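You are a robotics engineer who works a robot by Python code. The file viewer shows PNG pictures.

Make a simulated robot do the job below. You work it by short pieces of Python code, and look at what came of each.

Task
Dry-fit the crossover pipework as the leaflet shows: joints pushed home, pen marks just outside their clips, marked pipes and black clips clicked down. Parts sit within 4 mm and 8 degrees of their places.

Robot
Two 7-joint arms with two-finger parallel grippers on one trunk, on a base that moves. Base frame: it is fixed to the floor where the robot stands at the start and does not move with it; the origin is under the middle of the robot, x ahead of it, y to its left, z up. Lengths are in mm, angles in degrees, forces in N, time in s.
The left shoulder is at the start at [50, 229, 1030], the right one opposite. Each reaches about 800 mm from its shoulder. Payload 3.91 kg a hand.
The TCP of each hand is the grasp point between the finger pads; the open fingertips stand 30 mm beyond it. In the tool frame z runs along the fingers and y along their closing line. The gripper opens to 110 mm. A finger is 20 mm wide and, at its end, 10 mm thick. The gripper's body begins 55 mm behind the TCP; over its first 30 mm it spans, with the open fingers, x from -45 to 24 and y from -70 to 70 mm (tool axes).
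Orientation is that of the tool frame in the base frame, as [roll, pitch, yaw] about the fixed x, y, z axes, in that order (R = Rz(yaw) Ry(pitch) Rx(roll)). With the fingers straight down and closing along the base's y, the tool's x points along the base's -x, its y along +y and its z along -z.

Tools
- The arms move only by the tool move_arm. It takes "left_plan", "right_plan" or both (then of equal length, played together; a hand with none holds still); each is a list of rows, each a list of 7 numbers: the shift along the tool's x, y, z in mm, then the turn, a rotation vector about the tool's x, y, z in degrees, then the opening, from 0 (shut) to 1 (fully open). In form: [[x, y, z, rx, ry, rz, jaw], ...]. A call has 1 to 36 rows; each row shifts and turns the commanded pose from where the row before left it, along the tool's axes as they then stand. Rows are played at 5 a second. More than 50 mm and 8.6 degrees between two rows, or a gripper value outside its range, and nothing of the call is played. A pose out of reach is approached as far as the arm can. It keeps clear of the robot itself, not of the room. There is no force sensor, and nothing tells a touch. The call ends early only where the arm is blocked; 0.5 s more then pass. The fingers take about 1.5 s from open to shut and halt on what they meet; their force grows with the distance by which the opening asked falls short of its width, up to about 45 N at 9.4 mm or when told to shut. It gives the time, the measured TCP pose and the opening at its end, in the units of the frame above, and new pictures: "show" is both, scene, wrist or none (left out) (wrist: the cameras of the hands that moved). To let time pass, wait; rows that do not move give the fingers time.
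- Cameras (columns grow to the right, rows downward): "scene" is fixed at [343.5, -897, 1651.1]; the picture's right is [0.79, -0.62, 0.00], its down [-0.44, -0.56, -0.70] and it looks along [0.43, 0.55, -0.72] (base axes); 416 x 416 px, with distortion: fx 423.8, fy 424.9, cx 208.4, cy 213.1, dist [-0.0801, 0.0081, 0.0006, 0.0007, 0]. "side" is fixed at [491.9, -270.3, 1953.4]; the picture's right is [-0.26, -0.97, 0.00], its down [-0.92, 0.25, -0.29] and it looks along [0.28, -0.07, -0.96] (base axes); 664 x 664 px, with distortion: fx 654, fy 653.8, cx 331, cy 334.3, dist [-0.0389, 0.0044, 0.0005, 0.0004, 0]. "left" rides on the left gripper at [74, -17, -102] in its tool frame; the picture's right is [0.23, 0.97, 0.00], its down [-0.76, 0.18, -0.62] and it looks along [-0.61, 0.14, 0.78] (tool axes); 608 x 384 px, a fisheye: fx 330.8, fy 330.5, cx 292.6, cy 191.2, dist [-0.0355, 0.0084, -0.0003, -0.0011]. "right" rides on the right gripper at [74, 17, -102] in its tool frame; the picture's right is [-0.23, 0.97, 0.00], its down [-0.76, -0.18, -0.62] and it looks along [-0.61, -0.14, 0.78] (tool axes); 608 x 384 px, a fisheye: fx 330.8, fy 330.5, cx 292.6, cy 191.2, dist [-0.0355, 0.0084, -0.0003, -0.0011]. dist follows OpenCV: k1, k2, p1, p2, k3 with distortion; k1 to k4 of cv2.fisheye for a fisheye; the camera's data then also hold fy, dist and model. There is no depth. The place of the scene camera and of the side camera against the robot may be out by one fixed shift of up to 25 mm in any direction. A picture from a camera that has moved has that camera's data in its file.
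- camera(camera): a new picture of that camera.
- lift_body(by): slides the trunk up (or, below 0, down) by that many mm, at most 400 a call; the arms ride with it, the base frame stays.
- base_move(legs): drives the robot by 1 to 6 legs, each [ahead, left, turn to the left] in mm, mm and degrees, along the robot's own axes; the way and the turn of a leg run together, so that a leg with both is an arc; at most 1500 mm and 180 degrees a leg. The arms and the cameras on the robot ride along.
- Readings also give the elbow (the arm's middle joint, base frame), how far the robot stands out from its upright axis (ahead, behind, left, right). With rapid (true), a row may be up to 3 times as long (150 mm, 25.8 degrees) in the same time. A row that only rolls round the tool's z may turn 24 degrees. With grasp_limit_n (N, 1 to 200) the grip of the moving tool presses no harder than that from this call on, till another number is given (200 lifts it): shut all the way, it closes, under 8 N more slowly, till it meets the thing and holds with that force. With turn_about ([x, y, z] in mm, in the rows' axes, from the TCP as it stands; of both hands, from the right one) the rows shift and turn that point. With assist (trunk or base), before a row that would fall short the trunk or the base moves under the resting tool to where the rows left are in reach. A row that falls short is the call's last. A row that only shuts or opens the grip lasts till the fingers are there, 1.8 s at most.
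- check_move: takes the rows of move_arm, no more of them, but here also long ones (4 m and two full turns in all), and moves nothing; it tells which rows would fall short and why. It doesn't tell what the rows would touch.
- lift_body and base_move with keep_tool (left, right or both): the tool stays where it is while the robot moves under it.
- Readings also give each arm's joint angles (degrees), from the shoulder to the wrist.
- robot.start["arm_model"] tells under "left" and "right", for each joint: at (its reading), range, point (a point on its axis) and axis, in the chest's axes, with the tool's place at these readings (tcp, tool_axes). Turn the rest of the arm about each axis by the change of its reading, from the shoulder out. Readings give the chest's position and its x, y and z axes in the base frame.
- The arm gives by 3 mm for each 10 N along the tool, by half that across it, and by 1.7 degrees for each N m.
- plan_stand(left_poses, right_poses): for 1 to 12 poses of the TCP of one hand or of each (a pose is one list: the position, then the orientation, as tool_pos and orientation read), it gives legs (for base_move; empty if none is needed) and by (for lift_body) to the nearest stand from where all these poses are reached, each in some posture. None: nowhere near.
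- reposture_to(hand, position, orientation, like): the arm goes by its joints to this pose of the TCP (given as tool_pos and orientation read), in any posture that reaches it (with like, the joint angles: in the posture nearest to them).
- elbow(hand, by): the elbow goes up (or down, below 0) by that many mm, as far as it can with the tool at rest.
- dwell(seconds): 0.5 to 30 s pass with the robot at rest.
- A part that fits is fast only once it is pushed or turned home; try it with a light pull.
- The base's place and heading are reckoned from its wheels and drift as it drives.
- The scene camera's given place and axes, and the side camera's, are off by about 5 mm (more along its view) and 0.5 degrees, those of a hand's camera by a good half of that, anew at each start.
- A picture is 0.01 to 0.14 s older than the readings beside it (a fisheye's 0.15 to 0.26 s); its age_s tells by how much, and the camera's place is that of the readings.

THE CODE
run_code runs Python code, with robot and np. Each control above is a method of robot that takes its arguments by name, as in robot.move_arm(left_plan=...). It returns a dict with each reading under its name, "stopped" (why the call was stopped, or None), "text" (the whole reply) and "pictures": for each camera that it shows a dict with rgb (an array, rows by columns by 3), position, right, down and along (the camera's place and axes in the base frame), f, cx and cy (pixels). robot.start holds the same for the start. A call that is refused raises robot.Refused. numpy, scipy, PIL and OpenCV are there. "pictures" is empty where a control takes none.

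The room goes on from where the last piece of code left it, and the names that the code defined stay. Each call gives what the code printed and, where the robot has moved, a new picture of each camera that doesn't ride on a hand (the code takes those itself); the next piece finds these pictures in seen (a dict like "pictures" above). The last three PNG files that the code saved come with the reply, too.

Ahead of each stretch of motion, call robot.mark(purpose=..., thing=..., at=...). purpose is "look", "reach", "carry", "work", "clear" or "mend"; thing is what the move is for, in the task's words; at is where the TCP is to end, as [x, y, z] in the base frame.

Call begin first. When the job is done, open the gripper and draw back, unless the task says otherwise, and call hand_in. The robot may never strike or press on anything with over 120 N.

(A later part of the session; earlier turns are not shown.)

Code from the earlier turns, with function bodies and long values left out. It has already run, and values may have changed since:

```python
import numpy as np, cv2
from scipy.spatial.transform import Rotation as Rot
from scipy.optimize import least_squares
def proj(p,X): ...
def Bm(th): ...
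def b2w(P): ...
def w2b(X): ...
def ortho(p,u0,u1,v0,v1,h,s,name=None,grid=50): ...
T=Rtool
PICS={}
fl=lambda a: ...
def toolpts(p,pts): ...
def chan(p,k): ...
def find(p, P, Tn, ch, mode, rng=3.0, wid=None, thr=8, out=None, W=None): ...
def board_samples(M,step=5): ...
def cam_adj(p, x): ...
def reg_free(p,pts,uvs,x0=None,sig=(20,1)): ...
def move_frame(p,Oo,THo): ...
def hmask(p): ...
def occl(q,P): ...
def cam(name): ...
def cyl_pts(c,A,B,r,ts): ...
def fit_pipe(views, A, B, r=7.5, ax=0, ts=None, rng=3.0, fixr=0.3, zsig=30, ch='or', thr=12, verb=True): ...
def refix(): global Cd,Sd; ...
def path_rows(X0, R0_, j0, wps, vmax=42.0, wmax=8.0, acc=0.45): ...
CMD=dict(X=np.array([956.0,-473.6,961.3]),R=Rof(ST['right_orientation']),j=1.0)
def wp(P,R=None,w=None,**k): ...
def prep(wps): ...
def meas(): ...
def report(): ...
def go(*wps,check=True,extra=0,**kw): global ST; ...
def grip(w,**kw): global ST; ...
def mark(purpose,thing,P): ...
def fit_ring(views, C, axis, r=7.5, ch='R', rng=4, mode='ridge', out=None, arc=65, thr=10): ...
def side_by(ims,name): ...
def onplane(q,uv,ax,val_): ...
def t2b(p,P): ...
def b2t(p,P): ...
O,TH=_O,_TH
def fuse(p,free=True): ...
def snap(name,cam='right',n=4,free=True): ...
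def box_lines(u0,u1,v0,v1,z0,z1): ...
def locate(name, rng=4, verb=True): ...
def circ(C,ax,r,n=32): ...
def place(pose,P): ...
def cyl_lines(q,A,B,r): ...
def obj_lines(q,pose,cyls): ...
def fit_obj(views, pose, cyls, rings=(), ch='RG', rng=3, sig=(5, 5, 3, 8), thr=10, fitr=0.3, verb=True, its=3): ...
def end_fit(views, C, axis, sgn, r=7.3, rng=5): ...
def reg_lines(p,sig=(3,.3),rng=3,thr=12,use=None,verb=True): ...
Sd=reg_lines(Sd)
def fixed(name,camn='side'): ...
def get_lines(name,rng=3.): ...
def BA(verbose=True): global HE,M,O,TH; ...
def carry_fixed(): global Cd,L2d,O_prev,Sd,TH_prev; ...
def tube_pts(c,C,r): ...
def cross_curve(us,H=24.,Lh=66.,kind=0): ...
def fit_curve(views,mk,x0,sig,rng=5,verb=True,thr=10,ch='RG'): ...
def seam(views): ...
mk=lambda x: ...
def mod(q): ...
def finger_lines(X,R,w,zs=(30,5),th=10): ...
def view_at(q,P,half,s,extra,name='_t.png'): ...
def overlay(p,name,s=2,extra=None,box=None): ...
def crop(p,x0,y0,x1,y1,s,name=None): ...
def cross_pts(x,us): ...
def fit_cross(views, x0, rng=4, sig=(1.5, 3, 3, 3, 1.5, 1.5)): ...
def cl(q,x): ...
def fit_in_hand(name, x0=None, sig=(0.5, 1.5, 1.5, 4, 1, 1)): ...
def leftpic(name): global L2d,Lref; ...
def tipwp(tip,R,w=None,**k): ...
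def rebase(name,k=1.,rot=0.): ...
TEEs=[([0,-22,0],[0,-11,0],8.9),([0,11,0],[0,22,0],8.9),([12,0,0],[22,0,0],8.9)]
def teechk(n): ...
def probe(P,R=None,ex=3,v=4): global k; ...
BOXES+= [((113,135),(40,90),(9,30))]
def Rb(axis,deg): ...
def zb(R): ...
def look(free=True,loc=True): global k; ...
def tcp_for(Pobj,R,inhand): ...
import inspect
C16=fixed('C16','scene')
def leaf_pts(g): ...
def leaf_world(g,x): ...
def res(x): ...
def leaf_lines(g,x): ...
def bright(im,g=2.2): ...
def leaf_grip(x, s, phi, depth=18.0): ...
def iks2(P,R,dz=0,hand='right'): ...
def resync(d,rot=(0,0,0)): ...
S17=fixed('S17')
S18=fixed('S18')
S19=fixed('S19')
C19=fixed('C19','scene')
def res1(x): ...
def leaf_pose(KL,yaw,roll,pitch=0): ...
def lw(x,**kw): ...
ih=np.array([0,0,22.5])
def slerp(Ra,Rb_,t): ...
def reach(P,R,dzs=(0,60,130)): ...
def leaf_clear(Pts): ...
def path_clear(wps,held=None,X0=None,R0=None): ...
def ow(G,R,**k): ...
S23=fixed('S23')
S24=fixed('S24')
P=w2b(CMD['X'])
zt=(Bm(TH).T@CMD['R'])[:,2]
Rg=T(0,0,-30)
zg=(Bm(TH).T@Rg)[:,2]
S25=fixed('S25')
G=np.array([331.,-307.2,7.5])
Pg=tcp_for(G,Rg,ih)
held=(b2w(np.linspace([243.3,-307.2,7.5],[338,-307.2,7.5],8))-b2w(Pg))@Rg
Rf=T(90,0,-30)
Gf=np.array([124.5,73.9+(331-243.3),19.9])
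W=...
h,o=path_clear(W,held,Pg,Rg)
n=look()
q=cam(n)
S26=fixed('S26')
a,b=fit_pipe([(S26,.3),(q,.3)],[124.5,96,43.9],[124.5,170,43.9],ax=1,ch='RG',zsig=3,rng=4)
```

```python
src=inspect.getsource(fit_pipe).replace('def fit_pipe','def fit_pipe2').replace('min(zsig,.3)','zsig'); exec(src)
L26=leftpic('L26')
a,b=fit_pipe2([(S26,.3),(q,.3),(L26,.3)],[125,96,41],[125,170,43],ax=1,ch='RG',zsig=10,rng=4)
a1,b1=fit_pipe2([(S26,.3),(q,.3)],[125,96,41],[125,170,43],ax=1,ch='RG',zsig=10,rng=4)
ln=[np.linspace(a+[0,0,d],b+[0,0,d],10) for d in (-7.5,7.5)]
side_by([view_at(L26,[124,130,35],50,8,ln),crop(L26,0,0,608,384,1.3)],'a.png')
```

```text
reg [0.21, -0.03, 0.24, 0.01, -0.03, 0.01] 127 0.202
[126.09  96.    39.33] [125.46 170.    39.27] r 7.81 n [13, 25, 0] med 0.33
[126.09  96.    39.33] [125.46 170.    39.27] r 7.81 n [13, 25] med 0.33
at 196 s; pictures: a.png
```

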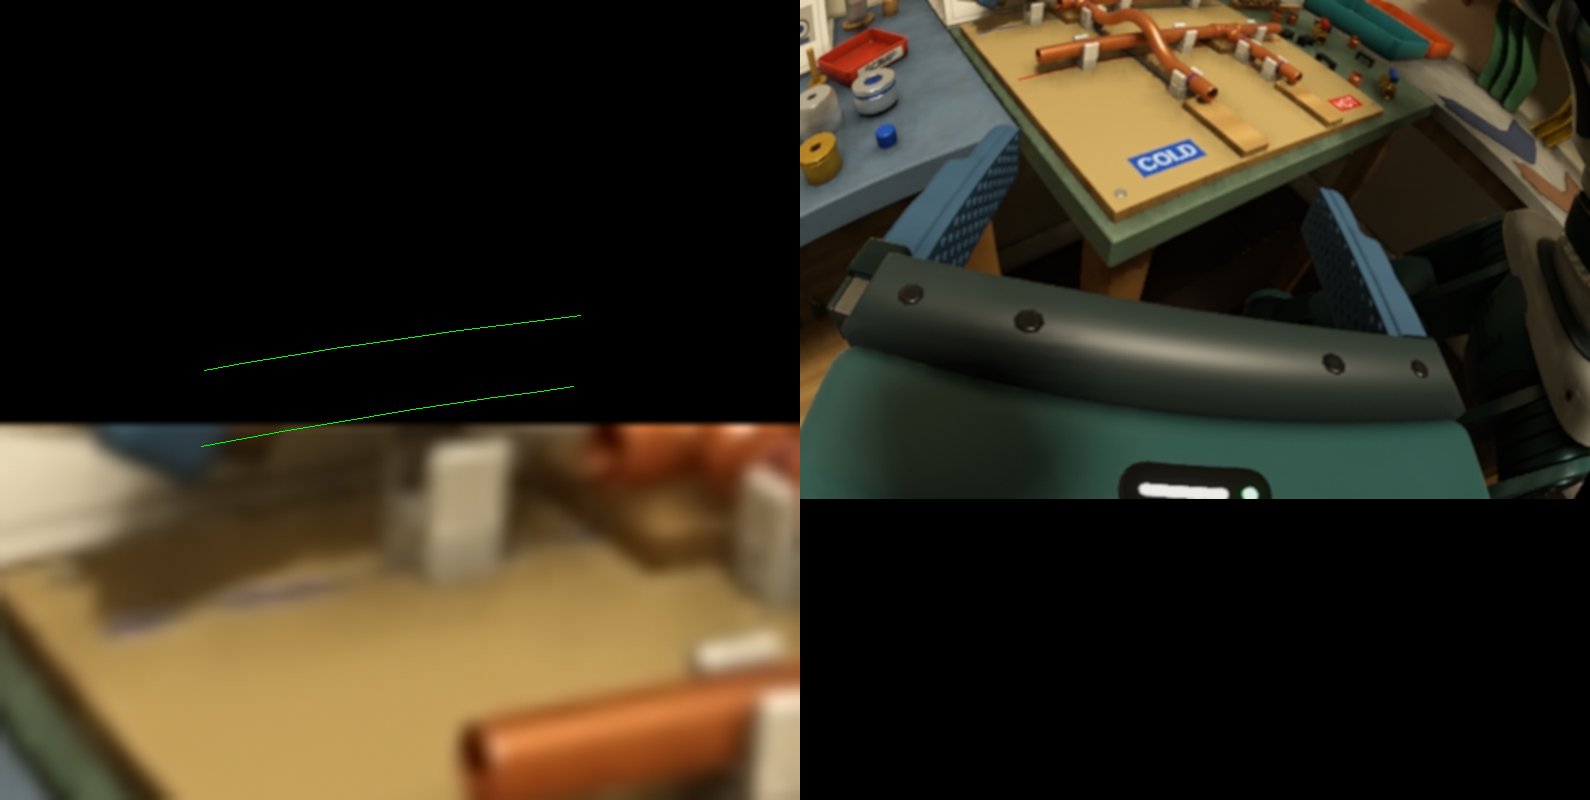

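```python
a,b=fit_pipe2([(q,.3)],[125,125,43.5],[125,168,43.5],r=7.4,fixr=.001,ax=1,ch='RG',zsig=10,rng=4)
for zz in (39,43.5): fit_pipe2([(S26,.3)],[125,96,zz],[125,112,zz],r=7.3,fixr=.001,ax=1,ch='RG',zsig=1e-4,rng=3,ts=np.linspace(0,1,8))
p=PICS[n]
def inhand(P,p): return ((b2w(P)-p['Xt'])@p['Rt']).round(2)
print(inhand(a,p),inhand(b,p))
print(inhand([124.5,125,43.9],dict(Xt=CMD['X'],Rt=CMD['R'])),inhand([124.5,168,43.9],dict(Xt=CMD['X'],Rt=CMD['R'])))
print(np.degrees(Rot.from_matrix(p['Rt']@p['Rm'].T).as_rotvec())@Bm(TH), PICS[n]['e'])
bright(crop(q,170,0,400,200,4),1.5).save('a.png')
```

```text
[125.28 125.    42.23] [124.44 168.    43.97] r 7.4 n [20] med 0.19
[125.69  96.    39.  ] [126.16 112.    39.  ] r 7.3 n [16] med 0.65
[124.13  96.    43.5 ] [124.54 112.    43.5 ] r 7.3 n [16] med 0.57
[50.2 -0.1 -5.3] [12.2  0.2 14.8]
[49.   0.  -5.8] [11.8  0.  15.7]
[0.  0.5 0.6] [-2.1 -0.3  0.7  0.1  0.7  0.1]
at 196 s; pictures: a.png
```

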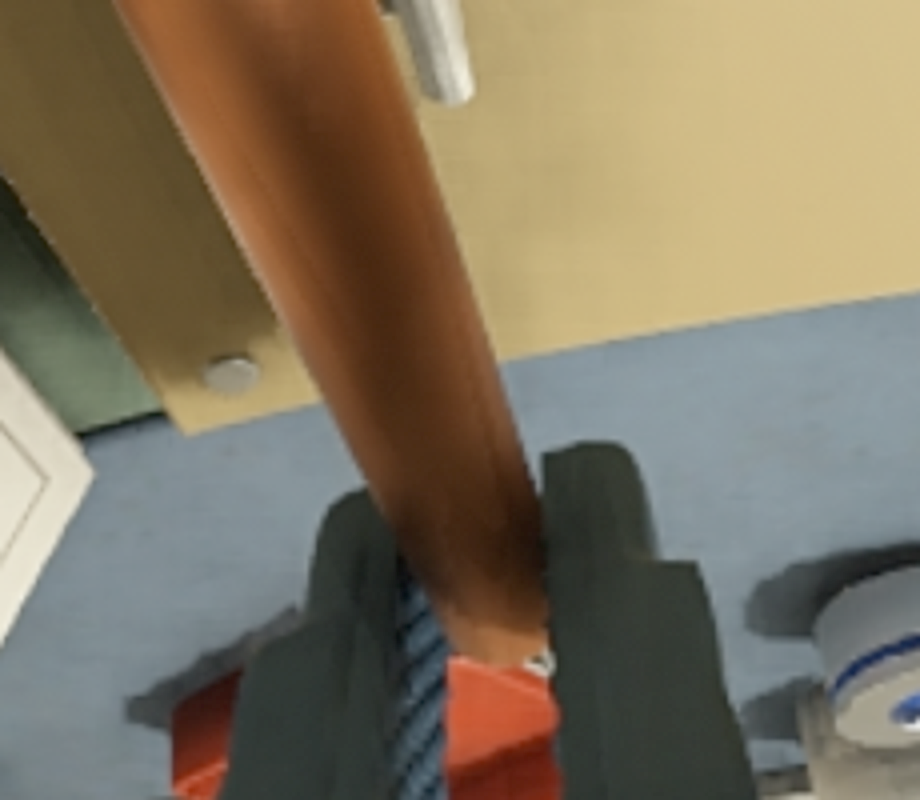

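```python
go(ow(Gf+[0,20,0],Rf,v=12,b=1.5),ow(Gf+[0,17.5,0],Rf,v=5),extra=3)
n=look(); q=cam(n); S27=fixed('S27'); L27=leftpic('L27')
a,b=fit_pipe2([(q,.3)],[125,133,20],[125,165,20],r=7.4,fixr=.001,ax=1,ch='RG',zsig=10,rng=4)
a,b=fit_pipe2([(L27,.3)],[124.5,96,20],[124.5,165,20],r=7.3,fixr=.001,ax=1,ch='RG',zsig=10,rng=3)
fit_pipe2([(S27,.3)],[125,94,20],[125,108,20],r=7.3,fixr=.001,ax=1,ch='RG',zsig=1e-4,rng=3,ts=np.linspace(0,1,8))
ln=[np.linspace([124.5,92,20+d],[124.5,185,20+d],10) for d in (-7.9,7.9)]
side_by([view_at(L27,[124,130,0],50,8,ln),ortho(S27,60,190,20,230,20,4)],'a.png')
```

```text
t 197.1 tcp [122.7 168.1  40.5] err [-1.8  0.3  1.2] rot [0.1, -0.26, 0.46] w 13.6 q [ 66  29 -68  72  77 -63 -19] chest 1137.9 
true tcp [124.5 167.5  39.7] - cmd [-0.  -0.4  0.4] rot [0.06, -0.29, 0.37] n 39 med 0.11
reg [0.23, -0.06, 0.31, 0.01, -0.03, -0.01] 129 0.181
[125.89 133.    16.92] [123.61 165.    22.46] r 7.4 n [28] med 0.56
[130.35  96.    17.97] [126.07 165.    16.54] r 7.3 n [16] med 0.22
[126.17  94.    20.  ] [125.69 108.    20.  ] r 7.3 n [16] med 0.34
at 197 s; pictures: scene, side, a.png
```

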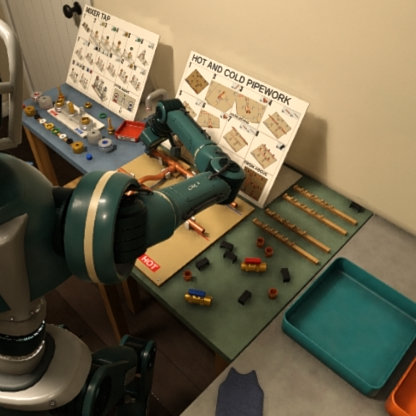

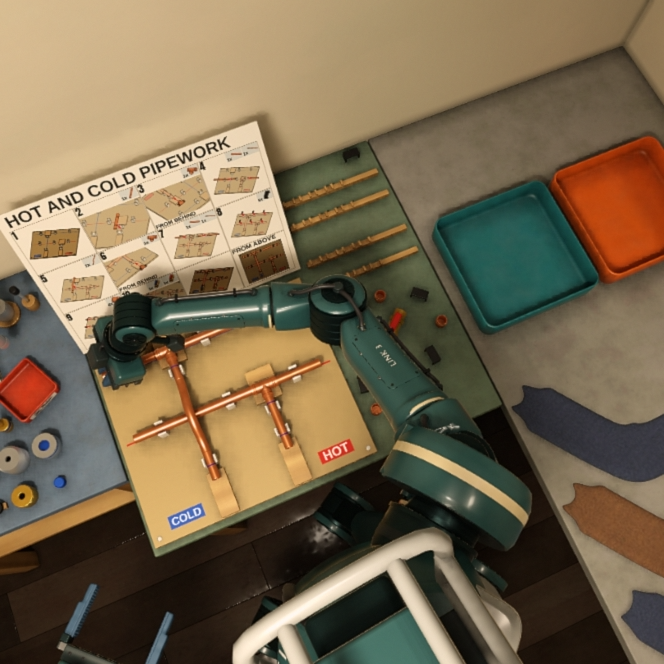

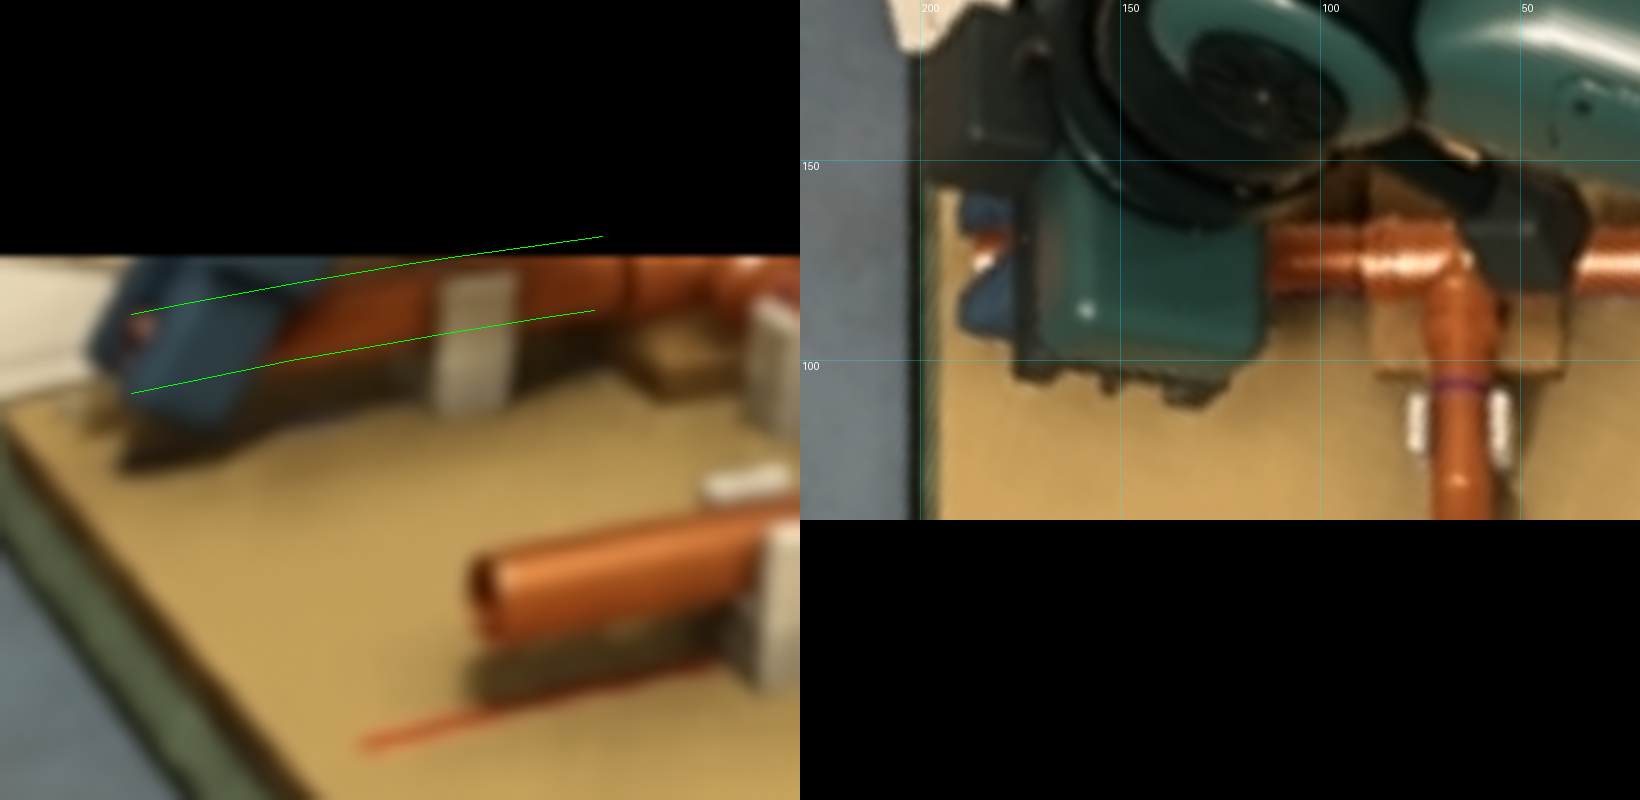

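```python
Rf=T(89.7,0,-30)
mark('work','short cold main pipe, pushed home',tcp_for(Gf,Rf,ih))
go(ow(Gf+[0,6,-.2],Rf,v=4),extra=3)
n=look(); q=cam(n); S28=fixed('S28'); L28=leftpic('L28')
print('mark',91.5+fit_ring([S28],[91.5,64.7,19.9],[1,0,0]),91.5+fit_ring([S25],[91.5,64.7,19.9],[1,0,0]))
side_by([view_at(L28,[124,130,0],50,8,[]),ortho(S28,60,190,20,230,20,4)],'a.png')
```

```text
t 198.6 tcp [123.5 156.8  39.7] err [-1.   0.4  0.6] rot [0.3, -0.35, 0.21] w 13.6 q [ 65  32 -68  74  76 -63 -18] chest 1137.9 
true tcp [124.6 155.6  40. ] - cmd [ 0.2 -0.7  0.8] rot [0.15, -0.4, 0.24] n 39 med 0.09
reg [0.18, -0.1, 0.1, -0.0, -0.01, -0.02] 133 0.201
mark [91.8] [91.8]
at 199 s; pictures: scene, side, a.png
```

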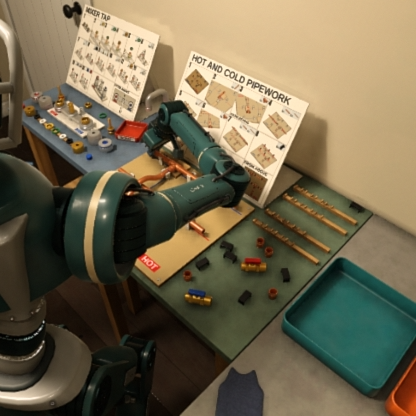

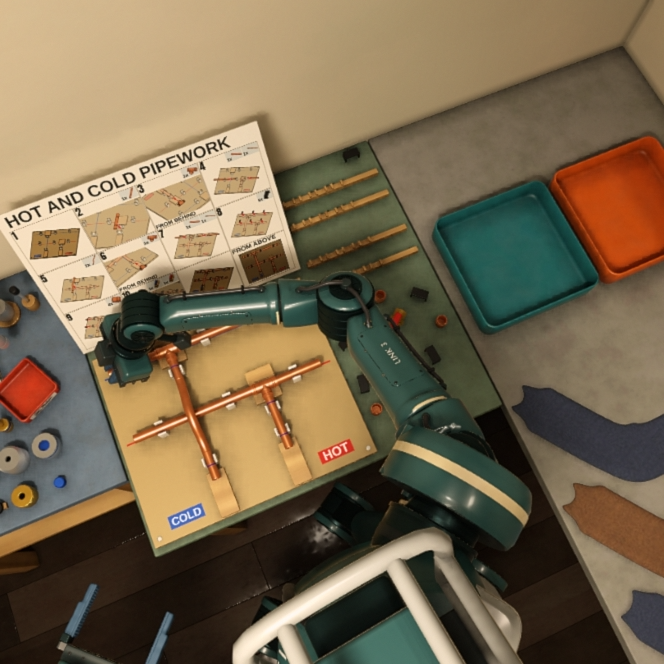

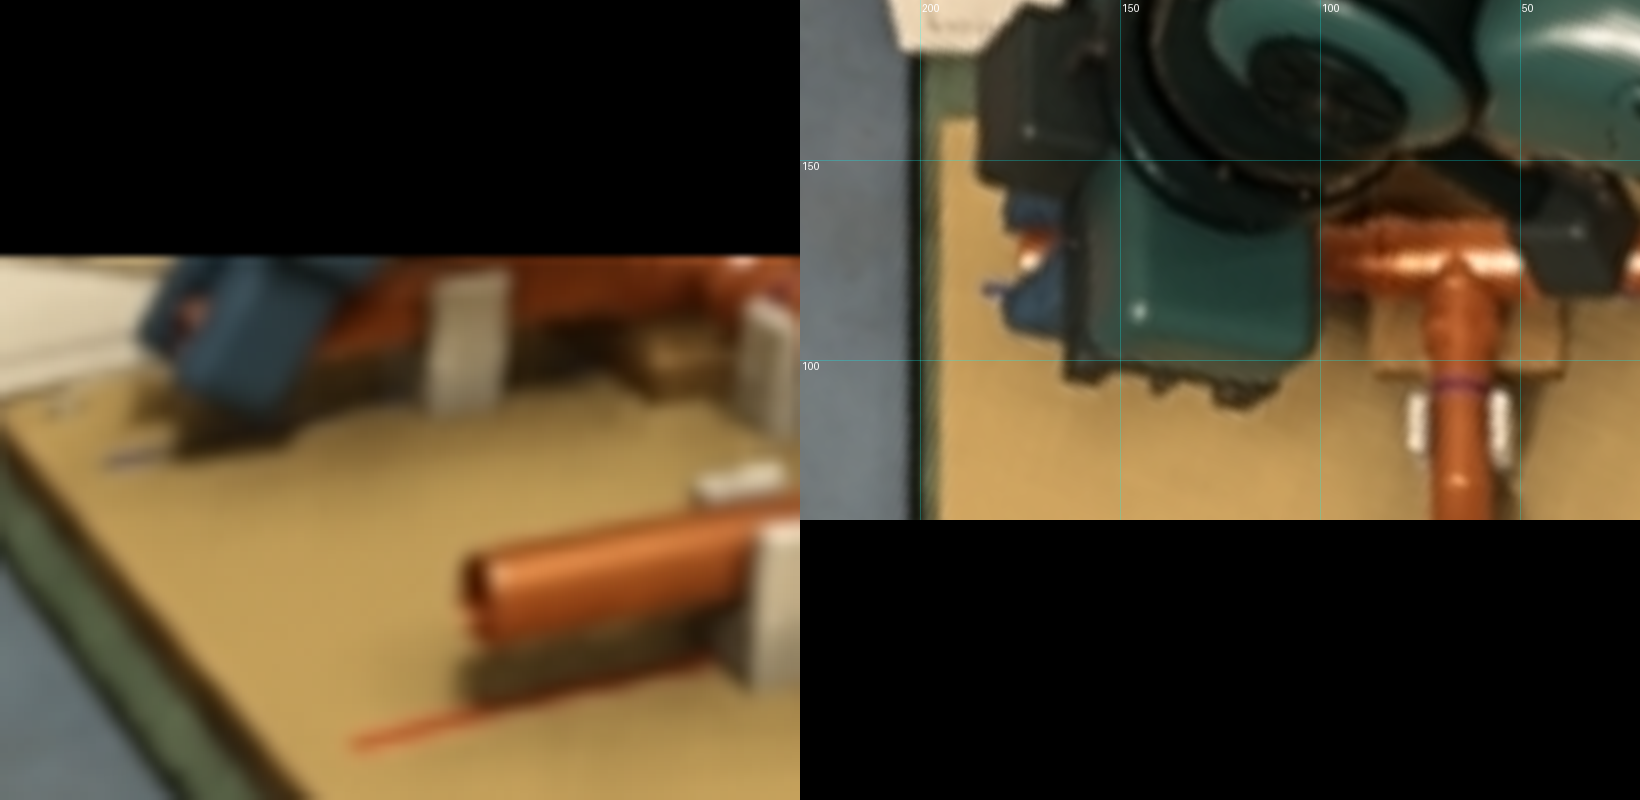

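```python
go(ow(Gf+[0,-2.6,-.2],Rf,v=4),extra=3)
n=look(free=False); q=cam(n); S29=fixed('S29'); L29=leftpic('L29')
side_by([view_at(L29,[124,130,0],50,8,[]),ortho(S29,60,190,20,230,20,4)],'a.png')
```

```text
t 199.9 tcp [123.8 150.3  41. ] err [-0.7  2.5  1.9] rot [0.8, -0.0, 0.51] w 13.0 q [ 65  33 -67  76  77 -63 -19] chest 1138.3 
true tcp [124.5 150.5  40.4] - cmd [0.1 2.7 1.2] rot [0.72, -0.21, 0.35] n 39 med 0.09
reg [0.41, -0.04, -0.04, -0.01, -0.05, -0.03] 135 0.229
at 200 s; pictures: scene, side, a.png
```

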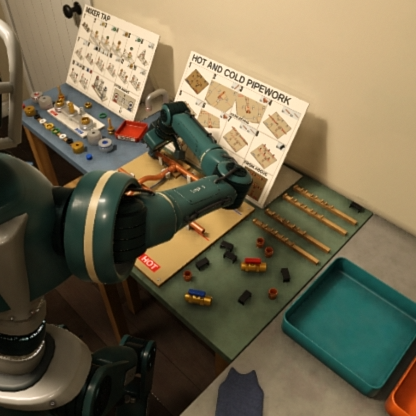

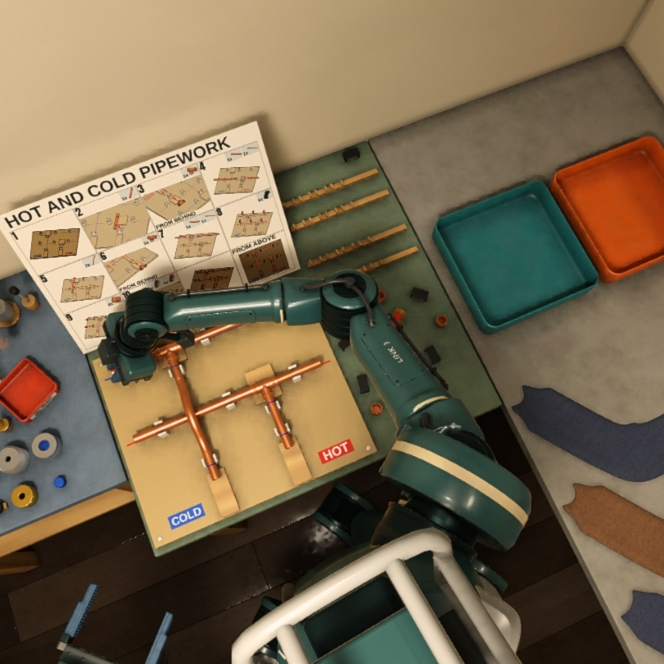

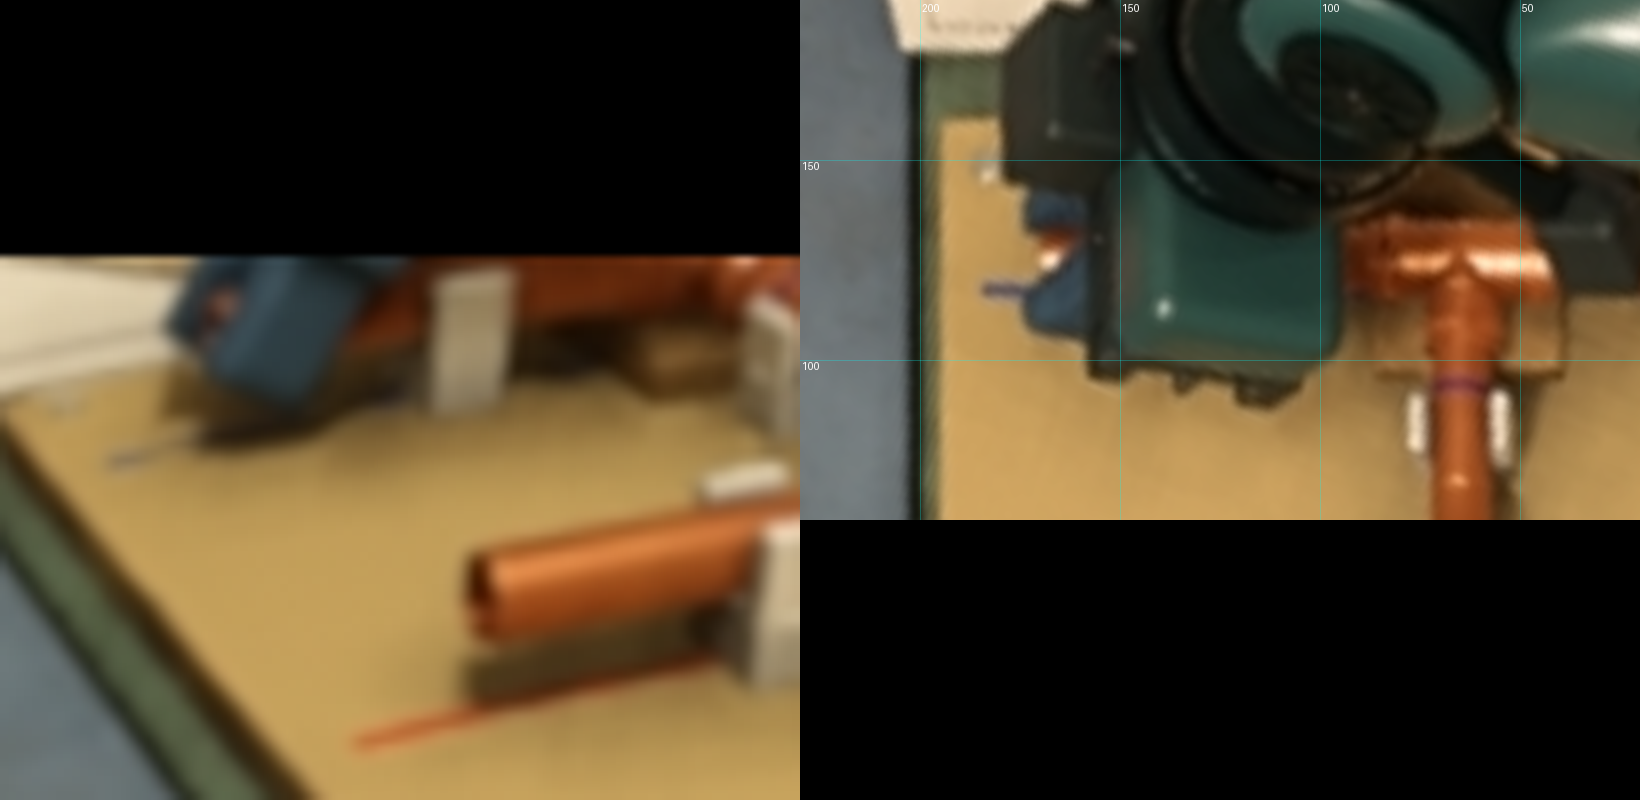

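```python
go(ow(Gf+[0,-.1,0],Rf,v=4))
grip(24)
# which earlier hand pictures show clips well?
CL=np.array([[20,-231],[0,-259],[50,-388],[-61,-225],[-61,-360],[360,-390]],float)
best=[]
for nme,p in PICS.items():
    if p.get('cam')!='right' or 'X' not in p: continue
    qq=cam(nme)
    for i,c in enumerate(CL):
        X=b2w([c[0],c[1],0]); d=np.linalg.norm(X-qq['position']); uv=proj(qq,X)[0]
        if 25<uv[0]<583 and 20<uv[1]<360 and d<260 and (X-qq['position'])@qq['along']>0:
            m=p['mask'][int(uv[1]),int(uv[0])]; best.append((round(d),i,nme,uv.round().tolist(),bool(m)))
best.sort(); print(best[:40])
```

```text
t 200.3 tcp [124.  150.3  40.9] err [-0.4  0.1  1.6] rot [0.7, 0.09, 0.46] w 13.1 q [ 65  33 -67  75  77 -63 -19] chest 1138.3 
t 200.9 tcp [125.1 149.6  40.4] err [ 0.6 -0.7  1.1] rot [0.3, 0.43, 0.36] w 24.2 q [ 65  33 -67  75  77 -64 -19] chest 1137.5 
[(150, 0, 'R19', [221.0, 39.0], True), (154, 3, 'R11', [470.0, 108.0], True), (166, 4, 'R47', [118.0, 151.0], True), (171, 4, 'R11', [210.0, 212.0], False), (172, 0, 'R18', [231.0, 32.0], True), (187, 1, 'R11', [429.0, 223.0], False), (194, 3, 'R10', [432.0, 73.0], True), (200, 4, 'R46', [147.0, 120.0], True), (207, 0, 'R11', [475.0, 228.0], False), (208, 4, 'R10', [225.0, 160.0], False), (214, 0, 'R14', [569.0, 54.0], True), (214, 0, 'R15', [570.0, 54.0], True), (220, 0, 'R13', [566.0, 86.0], True), (222, 1, 'R10', [407.0, 173.0], False), (226, 5, 'R81', [180.0, 153.0], True), (238, 0, 'R10', [449.0, 180.0], False), (239, 3, 'R8', [62.0, 186.0], True), (240, 3, 'R9', [64.0, 186.0], True), (243, 3, 'R14', [545.0, 169.0], True), (243, 3, 'R15', [544.0, 169.0], True), (248, 0, 'R12', [531.0, 71.0], True), (248, 5, 'R34', [333.0, 290.0], False), (249, 5, 'R33', [334.0, 287.0], False), (251, 3, 'R7', [74.0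, 172.0], True), (254, 3, 'R13', [538.0, 192.0], True), (255, 2, 'R11', [269.0, 320.0], False)]
at 201 s; pictures: scene, side
```

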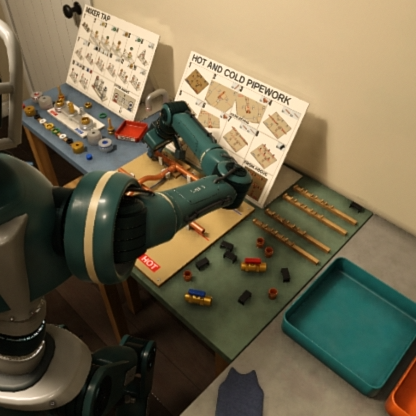

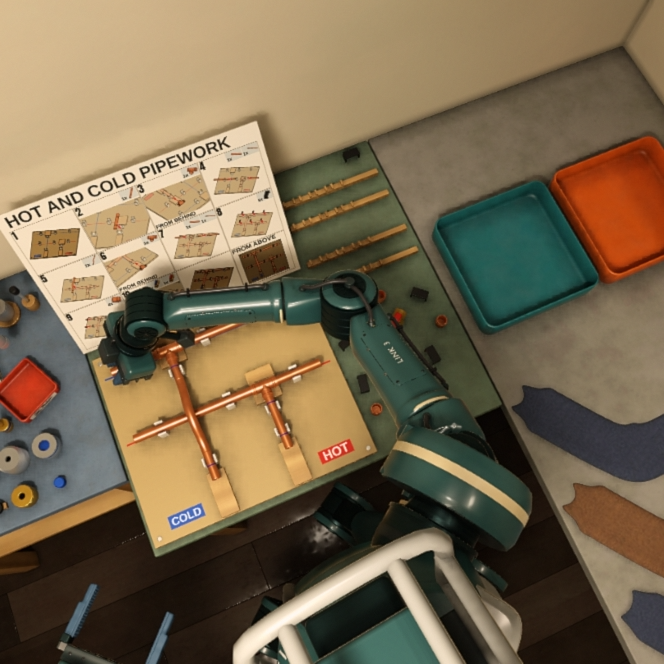

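```python
ims=[]
for nme,uv in (('R19',(221,45)),('R11',(470,108)),('R47',(118,151)),('R81',(180,153))):
    ims.append(bright(crop(PICS[nme],uv[0]-45,uv[1]-45,uv[0]+45,uv[1]+45,5),2.6))
side_by(ims,'a.png')
Sav=dict(S17); Sav['rgb']=np.mean([x['rgb'].astype(float) for x in (S18,S19,S23,S24,S25)],0).round().astype(np.uint8); Sav['_ch']={}
side_by([bright(ortho(Sav,-170,120,-440,-190,3,3.4),1.4),bright(ortho(C19 if False else C16,-170,120,-440,-190,3,3.4),1.4)],'b.png')
side_by([crop(PICS['R72'],460,0,608,130,6),crop(PICS['R76'],440,0,608,130,5) if 'R76' in PICS else crop(PICS['R72'],460,0,608,130,6)],'c.png')
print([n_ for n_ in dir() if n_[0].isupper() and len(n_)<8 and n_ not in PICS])
```

```text
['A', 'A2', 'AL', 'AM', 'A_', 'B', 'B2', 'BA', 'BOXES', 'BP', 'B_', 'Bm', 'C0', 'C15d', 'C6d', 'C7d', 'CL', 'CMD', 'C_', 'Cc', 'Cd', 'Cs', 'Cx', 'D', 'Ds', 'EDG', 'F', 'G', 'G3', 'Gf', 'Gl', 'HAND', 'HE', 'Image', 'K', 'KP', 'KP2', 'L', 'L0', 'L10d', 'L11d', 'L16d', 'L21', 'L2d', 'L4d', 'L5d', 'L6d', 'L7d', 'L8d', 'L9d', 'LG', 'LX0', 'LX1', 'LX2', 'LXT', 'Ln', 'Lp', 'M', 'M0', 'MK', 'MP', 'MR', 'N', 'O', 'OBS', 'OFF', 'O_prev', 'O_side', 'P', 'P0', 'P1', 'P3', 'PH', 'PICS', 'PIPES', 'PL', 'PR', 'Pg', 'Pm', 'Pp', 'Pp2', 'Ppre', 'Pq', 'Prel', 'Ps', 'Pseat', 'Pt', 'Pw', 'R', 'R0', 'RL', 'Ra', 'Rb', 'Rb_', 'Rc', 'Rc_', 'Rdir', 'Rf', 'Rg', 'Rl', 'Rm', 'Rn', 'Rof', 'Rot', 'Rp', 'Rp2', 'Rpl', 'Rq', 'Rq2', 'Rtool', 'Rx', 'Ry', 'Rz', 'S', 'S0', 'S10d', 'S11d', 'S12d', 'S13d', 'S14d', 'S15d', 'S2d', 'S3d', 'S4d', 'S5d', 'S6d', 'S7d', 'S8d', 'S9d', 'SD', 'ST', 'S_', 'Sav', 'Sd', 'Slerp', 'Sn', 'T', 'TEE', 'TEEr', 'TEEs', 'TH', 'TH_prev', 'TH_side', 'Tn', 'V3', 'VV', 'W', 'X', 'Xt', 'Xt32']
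at 201 s; pictures: a.png, b.png, c.png
```

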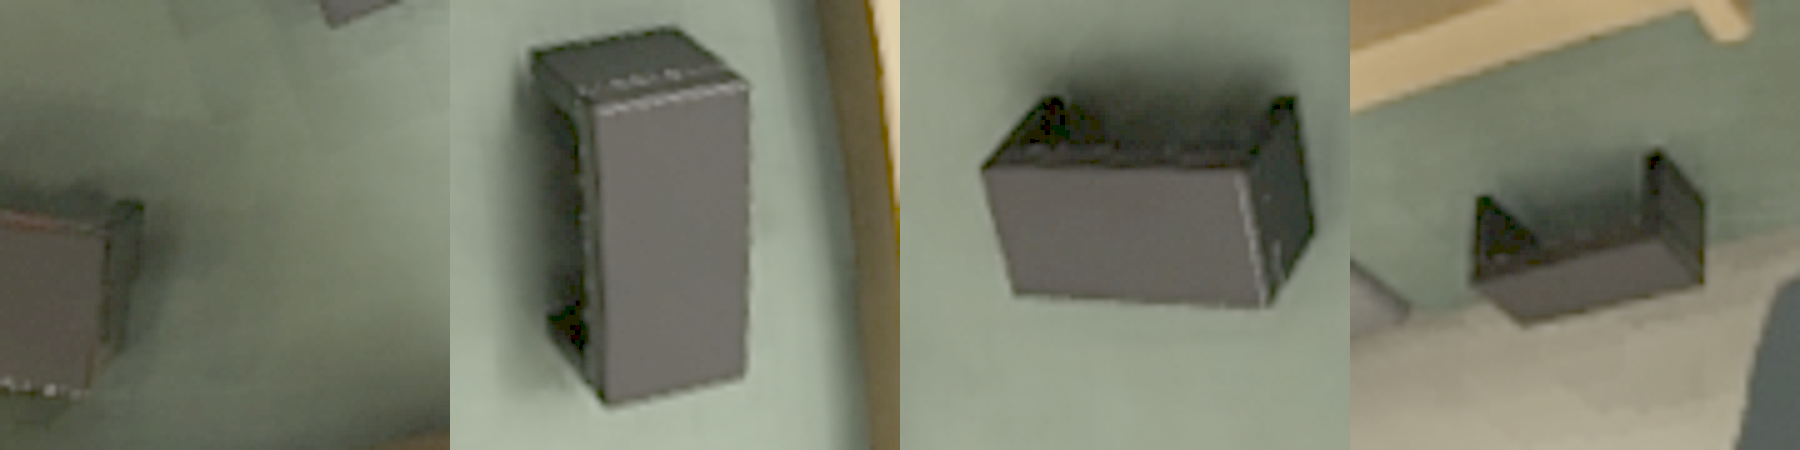

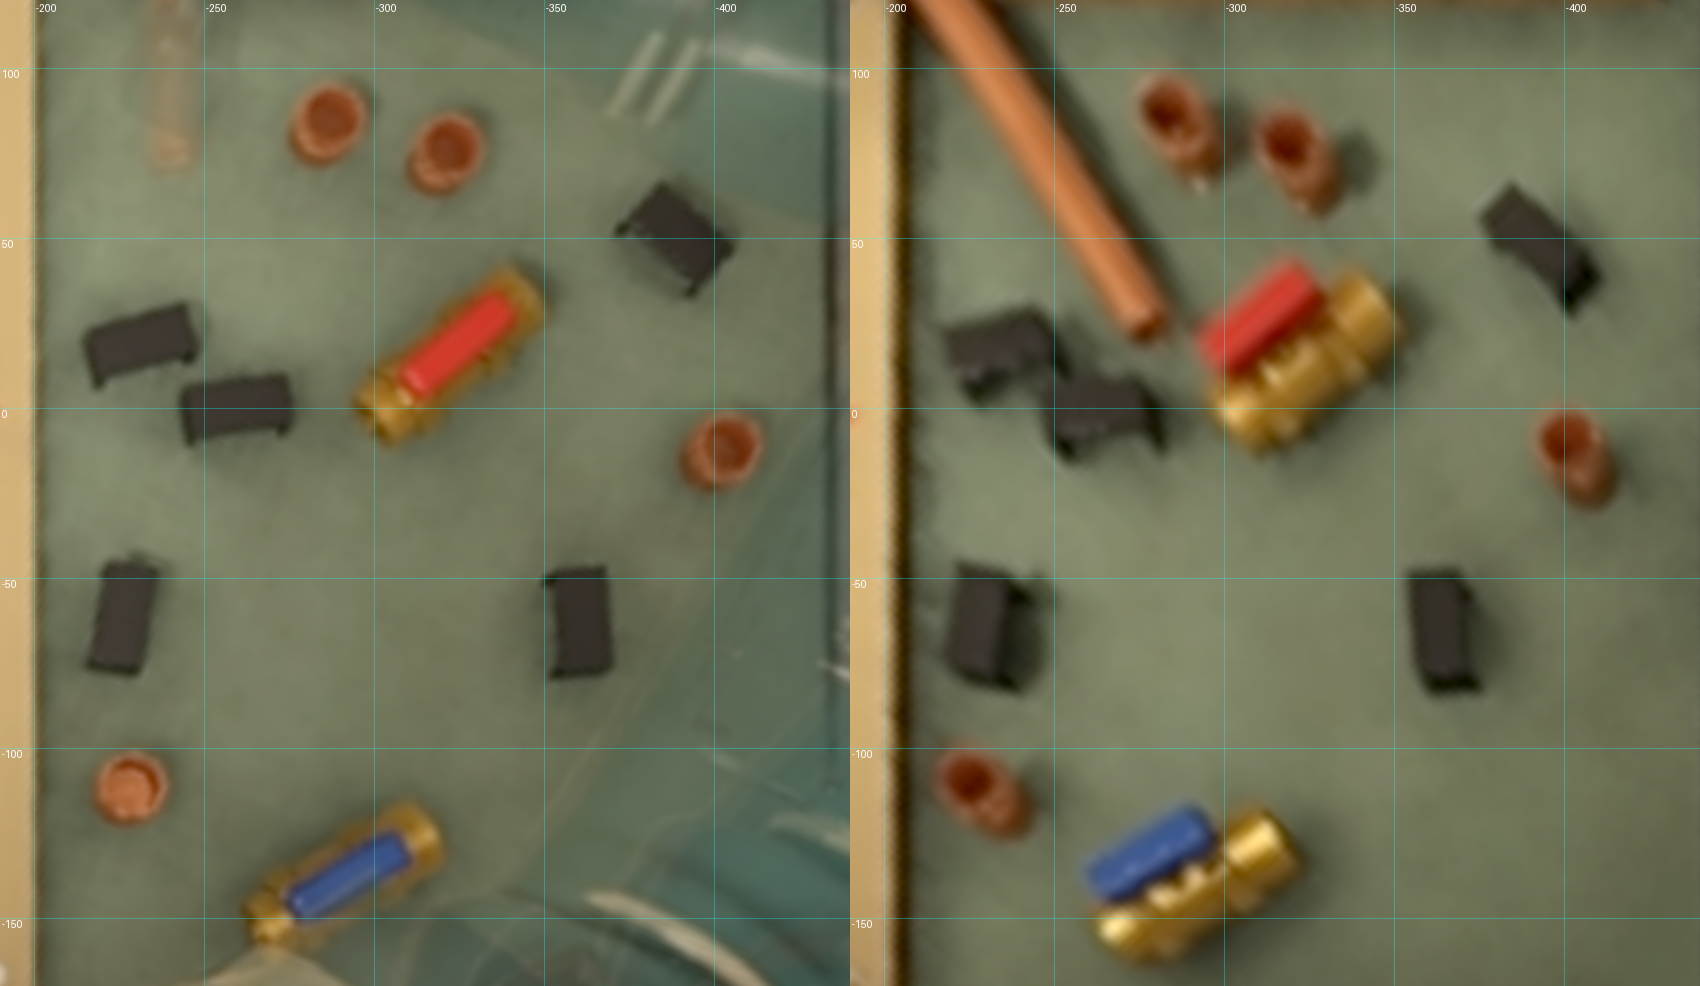

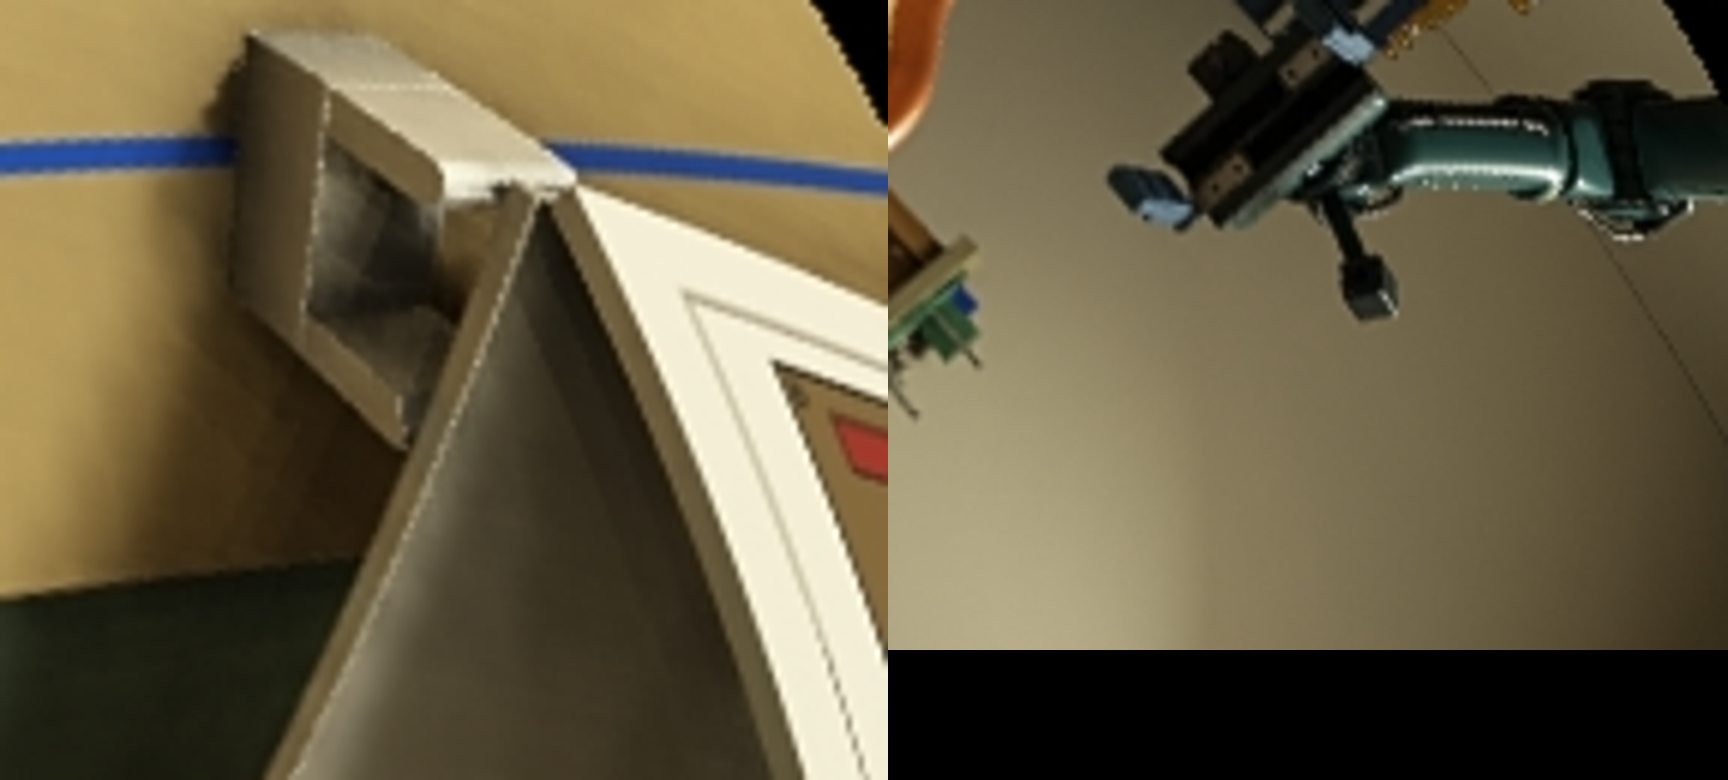

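```python
def c2(o,xo,pt,s=5): return np.array([o[0]+(pt[0]-xo)/s-.5,o[1]+pt[1]/s-.5])
def clip_pts(x,d):
    L_,W_,H_=d[:3]; P=np.array([[a*L_/2,b*W_/2,c] for c in (H_,0) for a,b in ((-1,-1),(1,-1),(1,1),(-1,1))])
    return P@Bm(np.radians(x[2])).T+[x[0],x[1],-12]
obs=[('R11',3,(425,63),450,[(592,103),(750,85),(746,374),(608,405)],[(528,52),(672,28)]),('R47',4,(73,106),900,[(982,168),(1248,168),(1268,308),(1013,293)],[(1296,97),(1316,235),(1050,97)]),('R81',5,(135,108),1350,[(1474,283),(1655,232),(1704,282),(1526,326)],[(1480,195),(1660,150),(1706,203)])]
x0=np.array([[19,-231,-76],[1,-259,-86],[50,-388,70+0],[-61,-226,-8],[-62,-361,3],[360,-390,90]],float); x0[2,2]=52
def rs(x):
    d=x[:3]; r=[]
    for j,(nme,i,o,xo,top,bot) in enumerate(obs):
        uv=proj(cam(nme),b2w(clip_pts(x[3+3*j:6+3*j],d)))
        for pts,sl in ((top,uv[:4]),(bot,uv[4:])):
            for pt in pts:
                e=sl-c2(o,xo,pt); r+=list(e[np.argmin((e**2).sum(1))])
    return np.array(r)
s=least_squares(rs,np.r_[31,14,16,x0[3],x0[4],x0[5]],loss='soft_l1'); print(s.x.round(2),np.abs(s.fun).mean()); CD=s.x[:3]; CX=x0.copy(); CX[3:]=s.x[3:].reshape(3,3)
q=cam('R72'); f=lambda pt:np.array([460+pt[0]/6-.5,pt[1]/6-.5])
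for nm,pt in (('b-',(250,36)),('b+',(236,298)),('b+v',(368,34))): print(nm,onplane(q,f(pt),2,0).round(1))
for nm,pt in (('wing out',(436,158)),('wing top',(444,175)),('wing in',(443,200)),('step out',(330,90)),('step in',(325,140)),('step in2',(308,318)),('far in',(398,398)),('far top',(404,448))): print(nm,onplane(q,f(pt),1,-130.5).round(1))
print(BOXES)
```

```text
[  29.8   15.4   13.9  -60.5 -226.    -9.8  -61.4 -360.4    3.9  371.3 -394.1   90.1] 0.38950473693725235
b- [[ 113.7 -128.2    0. ]]
b+ [[ 138.5 -127.5    0. ]]
b+v [[ 113.2 -115.5    0. ]]
wing out [[ 112.1 -130.5   28.2]]
wing top [[ 112.9 -130.5   29.4]]
wing in [[ 114.7 -130.5   29.6]]
step out [[ 112.6 -130.5   14.6]]
step in [[ 116.8 -130.5   14.6]]
step in2 [[ 132.3 -130.5   15. ]]
far in [[ 132.  -130.5   28. ]]
far top [[ 135.3 -130.5   29.8]]
[((-13, 13), (-132.5, -114.5), (0, 29)), ((-13, 13), (-9, 9), (0, 29)), ((-13, 13), (114.5, 132.5), (0, 29)), ((111.3, 137.3), (-132.5, -114.5), (0, 29)), ((111.3, 137.3), (-9, 9), (0, 29)), ((111.3, 137.3), (114.5, 132.5), (0, 29)), ((-94, -76), (-77.6, -51.599999999999994), (0, 29)), ((-51.5, -33.5), (-77.6, -51.599999999999994), (0, 29)), ((-94, -76), (51.599999999999994, 77.6), (0, 29)), ((73, 91), (51.599999999999994, 77.6), (0, 29)), ((-24, 37), (-90, -39), (0, 9)), ((100, 162), (39, 90), (0, 9)), ((-8, 8), (-172, -40), (11, 29)), ((-116, 0), (-73, -56), (11, 29)), ((-8, 8), (-60, 170), (11, 29)), ((-116, 116), (57, 73), (11, 29)), ((-55, 55), (57, 73), (29, 53)), ((113, 135), (40, 90), (9, 30))]
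at 201 s; pictures: none, as the robot has not moved
```

```python
from scipy.ndimage import map_coordinates
def clip_model(d,t=3.):
    L_,W_,H_=d; boxes=[((-L_/2,L_/2),(-W_/2,W_/2),(H_-t,H_)),((-L_/2,-L_/2+t),(-W_/2,W_/2),(0,H_)),((L_/2-t,L_/2),(-W_/2,W_/2),(0,H_))]
    E=[]
    for sy in (-1,1):
        E.append(([-L_/2,sy*W_/2,H_],[L_/2,sy*W_/2,H_]))
    for sx in (-1,1):
        E.append(([sx*L_/2,-W_/2,H_],[sx*L_/2,W_/2,H_])); E.append(([sx*L_/2,-W_/2,0],[sx*L_/2,W_/2,0]))
        for sy in (-1,1): E.append(([sx*L_/2,sy*W_/2,0],[sx*L_/2,sy*W_/2,H_]))
    P=[];Tn=[]
    for a,b in E:
        a=np.array(a);b=np.array(b); n=16 if abs(a[0]-b[0])>1 else 7; ts=np.linspace(.14,.86,n); P.append(a+np.outer(ts,b-a)); Tn.append(np.tile((b-a)/np.linalg.norm(b-a),(n,1)))
    return np.concatenate(P),np.concatenate(Tn),boxes
def hits(c,Pts,boxes):
    d=Pts-c; h=np.zeros(len(Pts),bool)
    for bx in boxes:
        lo=np.array([b[0] for b in bx]); hi=np.array([b[1] for b in bx]); t1=(lo-c)/d; t2=(hi-c)/d; h|=np.minimum(t1,t2).max(1)<np.maximum(t1,t2).min(1)
    return h
def fit_clip(views,pose,d=None,z0=-12,rng=3,sig=(5,5,.0001,10),fitd=1e-4,thr=5,ch='Rlog',verb=True,its=3):
    d0=np.array(CD if d is None else d,float); x=np.r_[pose[0],pose[1],z0,pose[2],d0]; x0=x.copy()
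    W_=lambda x,P: b2w(P@Bm(np.radians(x[3])).T+x[:3])
    for it in range(its):
        ob=[]
        for q,sg in views:
            P,Tn,bx=clip_model(x[4:]); Rl=Bm(np.radians(x[3])); c=(w2b(q['position'])-x[:3])@Rl
            N=np.cross(Tn,P-c); N/=np.linalg.norm(N,axis=1)[:,None]; a=hits(c,P+.5*N,bx); b=hits(c,P-.5*N,bx); N[a]*=-1; ok=np.where((a!=b)&~hits(c,P+2.5*N,bx))[0]
            Rw=Bm(TH)@Rl; i,uv,n=find(q,W_(x,P[ok]),Tn[ok]@Rw.T,ch,'edge',rng if it==0 else min(rng,2),thr=thr,out=-N[ok]@Rw.T); ob.append((ok[i],uv,n))
        def f(x):
            P=W_(x,clip_model(x[4:])[0]); return np.r_[np.concatenate([((proj(q,P[i])-uv)*n).sum(1)/sg for (q,sg),(i,uv,n) in zip(views,ob) if len(i)]),(x-x0)/np.r_[sig,[fitd]*3]]
        s=least_squares(f,x,loss='soft_l1'); x=s.x
    if verb:
        with np.printoptions(precision=2): print(x,'n',[len(o[0]) for o in ob],'med',round(float(np.median(np.abs(s.fun))),2))
    return x
def clip_lines(x,d=None,z0=-12):
    P=clip_pts([x[0],x[1],x[-1] if len(x)==3 else x[3]],CD if d is None else d)+[0,0,(z0 if len(x)==3 else x[2])+12]; return [P[[0,1,2,3,0]],P[[0,4,7,3]],P[[1,5,6,2]]]
for ch in ('G','Rlog'):
  for nme,i in (('R11',3),('R47',4),('R81',5)): fit_clip([(cam(nme),.3)],CX[i],fitd=2,ch=ch)
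CX[2]=[51,-390,47]
print()
for i in range(6):
    x=fit_clip([(Sav if i<5 else S24,.3),(C16,.6)],CX[i],d=[30.3,15,14.3],ch='G',rng=2); CX[i]=x[[0,1,3]]
overlay(Sav,'a.png',7,sum([clip_lines(c) for c in CX[:5]],[]),(320,270,460,410))
```

```text
[ -60.55 -226.27  -12.    -10.05   30.47   15.66   14.55] n [44] med 0.17
[ -61.48 -360.6   -12.      4.17   30.27   15.49   14.5 ] n [44] med 0.29
[ 370.96 -394.14  -12.     90.09   30.49   15.74   14.63] n [44] med 0.24
[ -60.5  -226.21  -12.    -10.1    30.3    15.59   14.41] n [44] med 0.24
[ -61.4  -360.51  -12.      4.11   30.15   15.33   14.37] n [44] med 0.26
[ 371.38 -394.3   -12.     89.64   30.43   15.42   14.28] n [44] med 0.19

[  20.65 -232.19  -12.    -74.7    30.3    15.     14.3 ] n [44, 44] med 0.3
[   1.9  -260.73  -12.    -83.71   30.3    15.     14.3 ] n [45, 37] med 0.3
[  52.09 -391.08  -12.     47.7    30.3    15.     14.3 ] n [72, 44] med 0.26
[ -60.71 -226.62  -12.    -11.09   30.3    15.     14.3 ] n [59, 43] med 0.39
[ -61.68 -362.15  -12.      5.27   30.3    15.     14.3 ] n [46, 44] med 0.3
[ 368.66 -394.3   -12.     90.69   30.3    15.     14.3 ] n [28, 38] med 0.27
at 201 s; pictures: a.png
```

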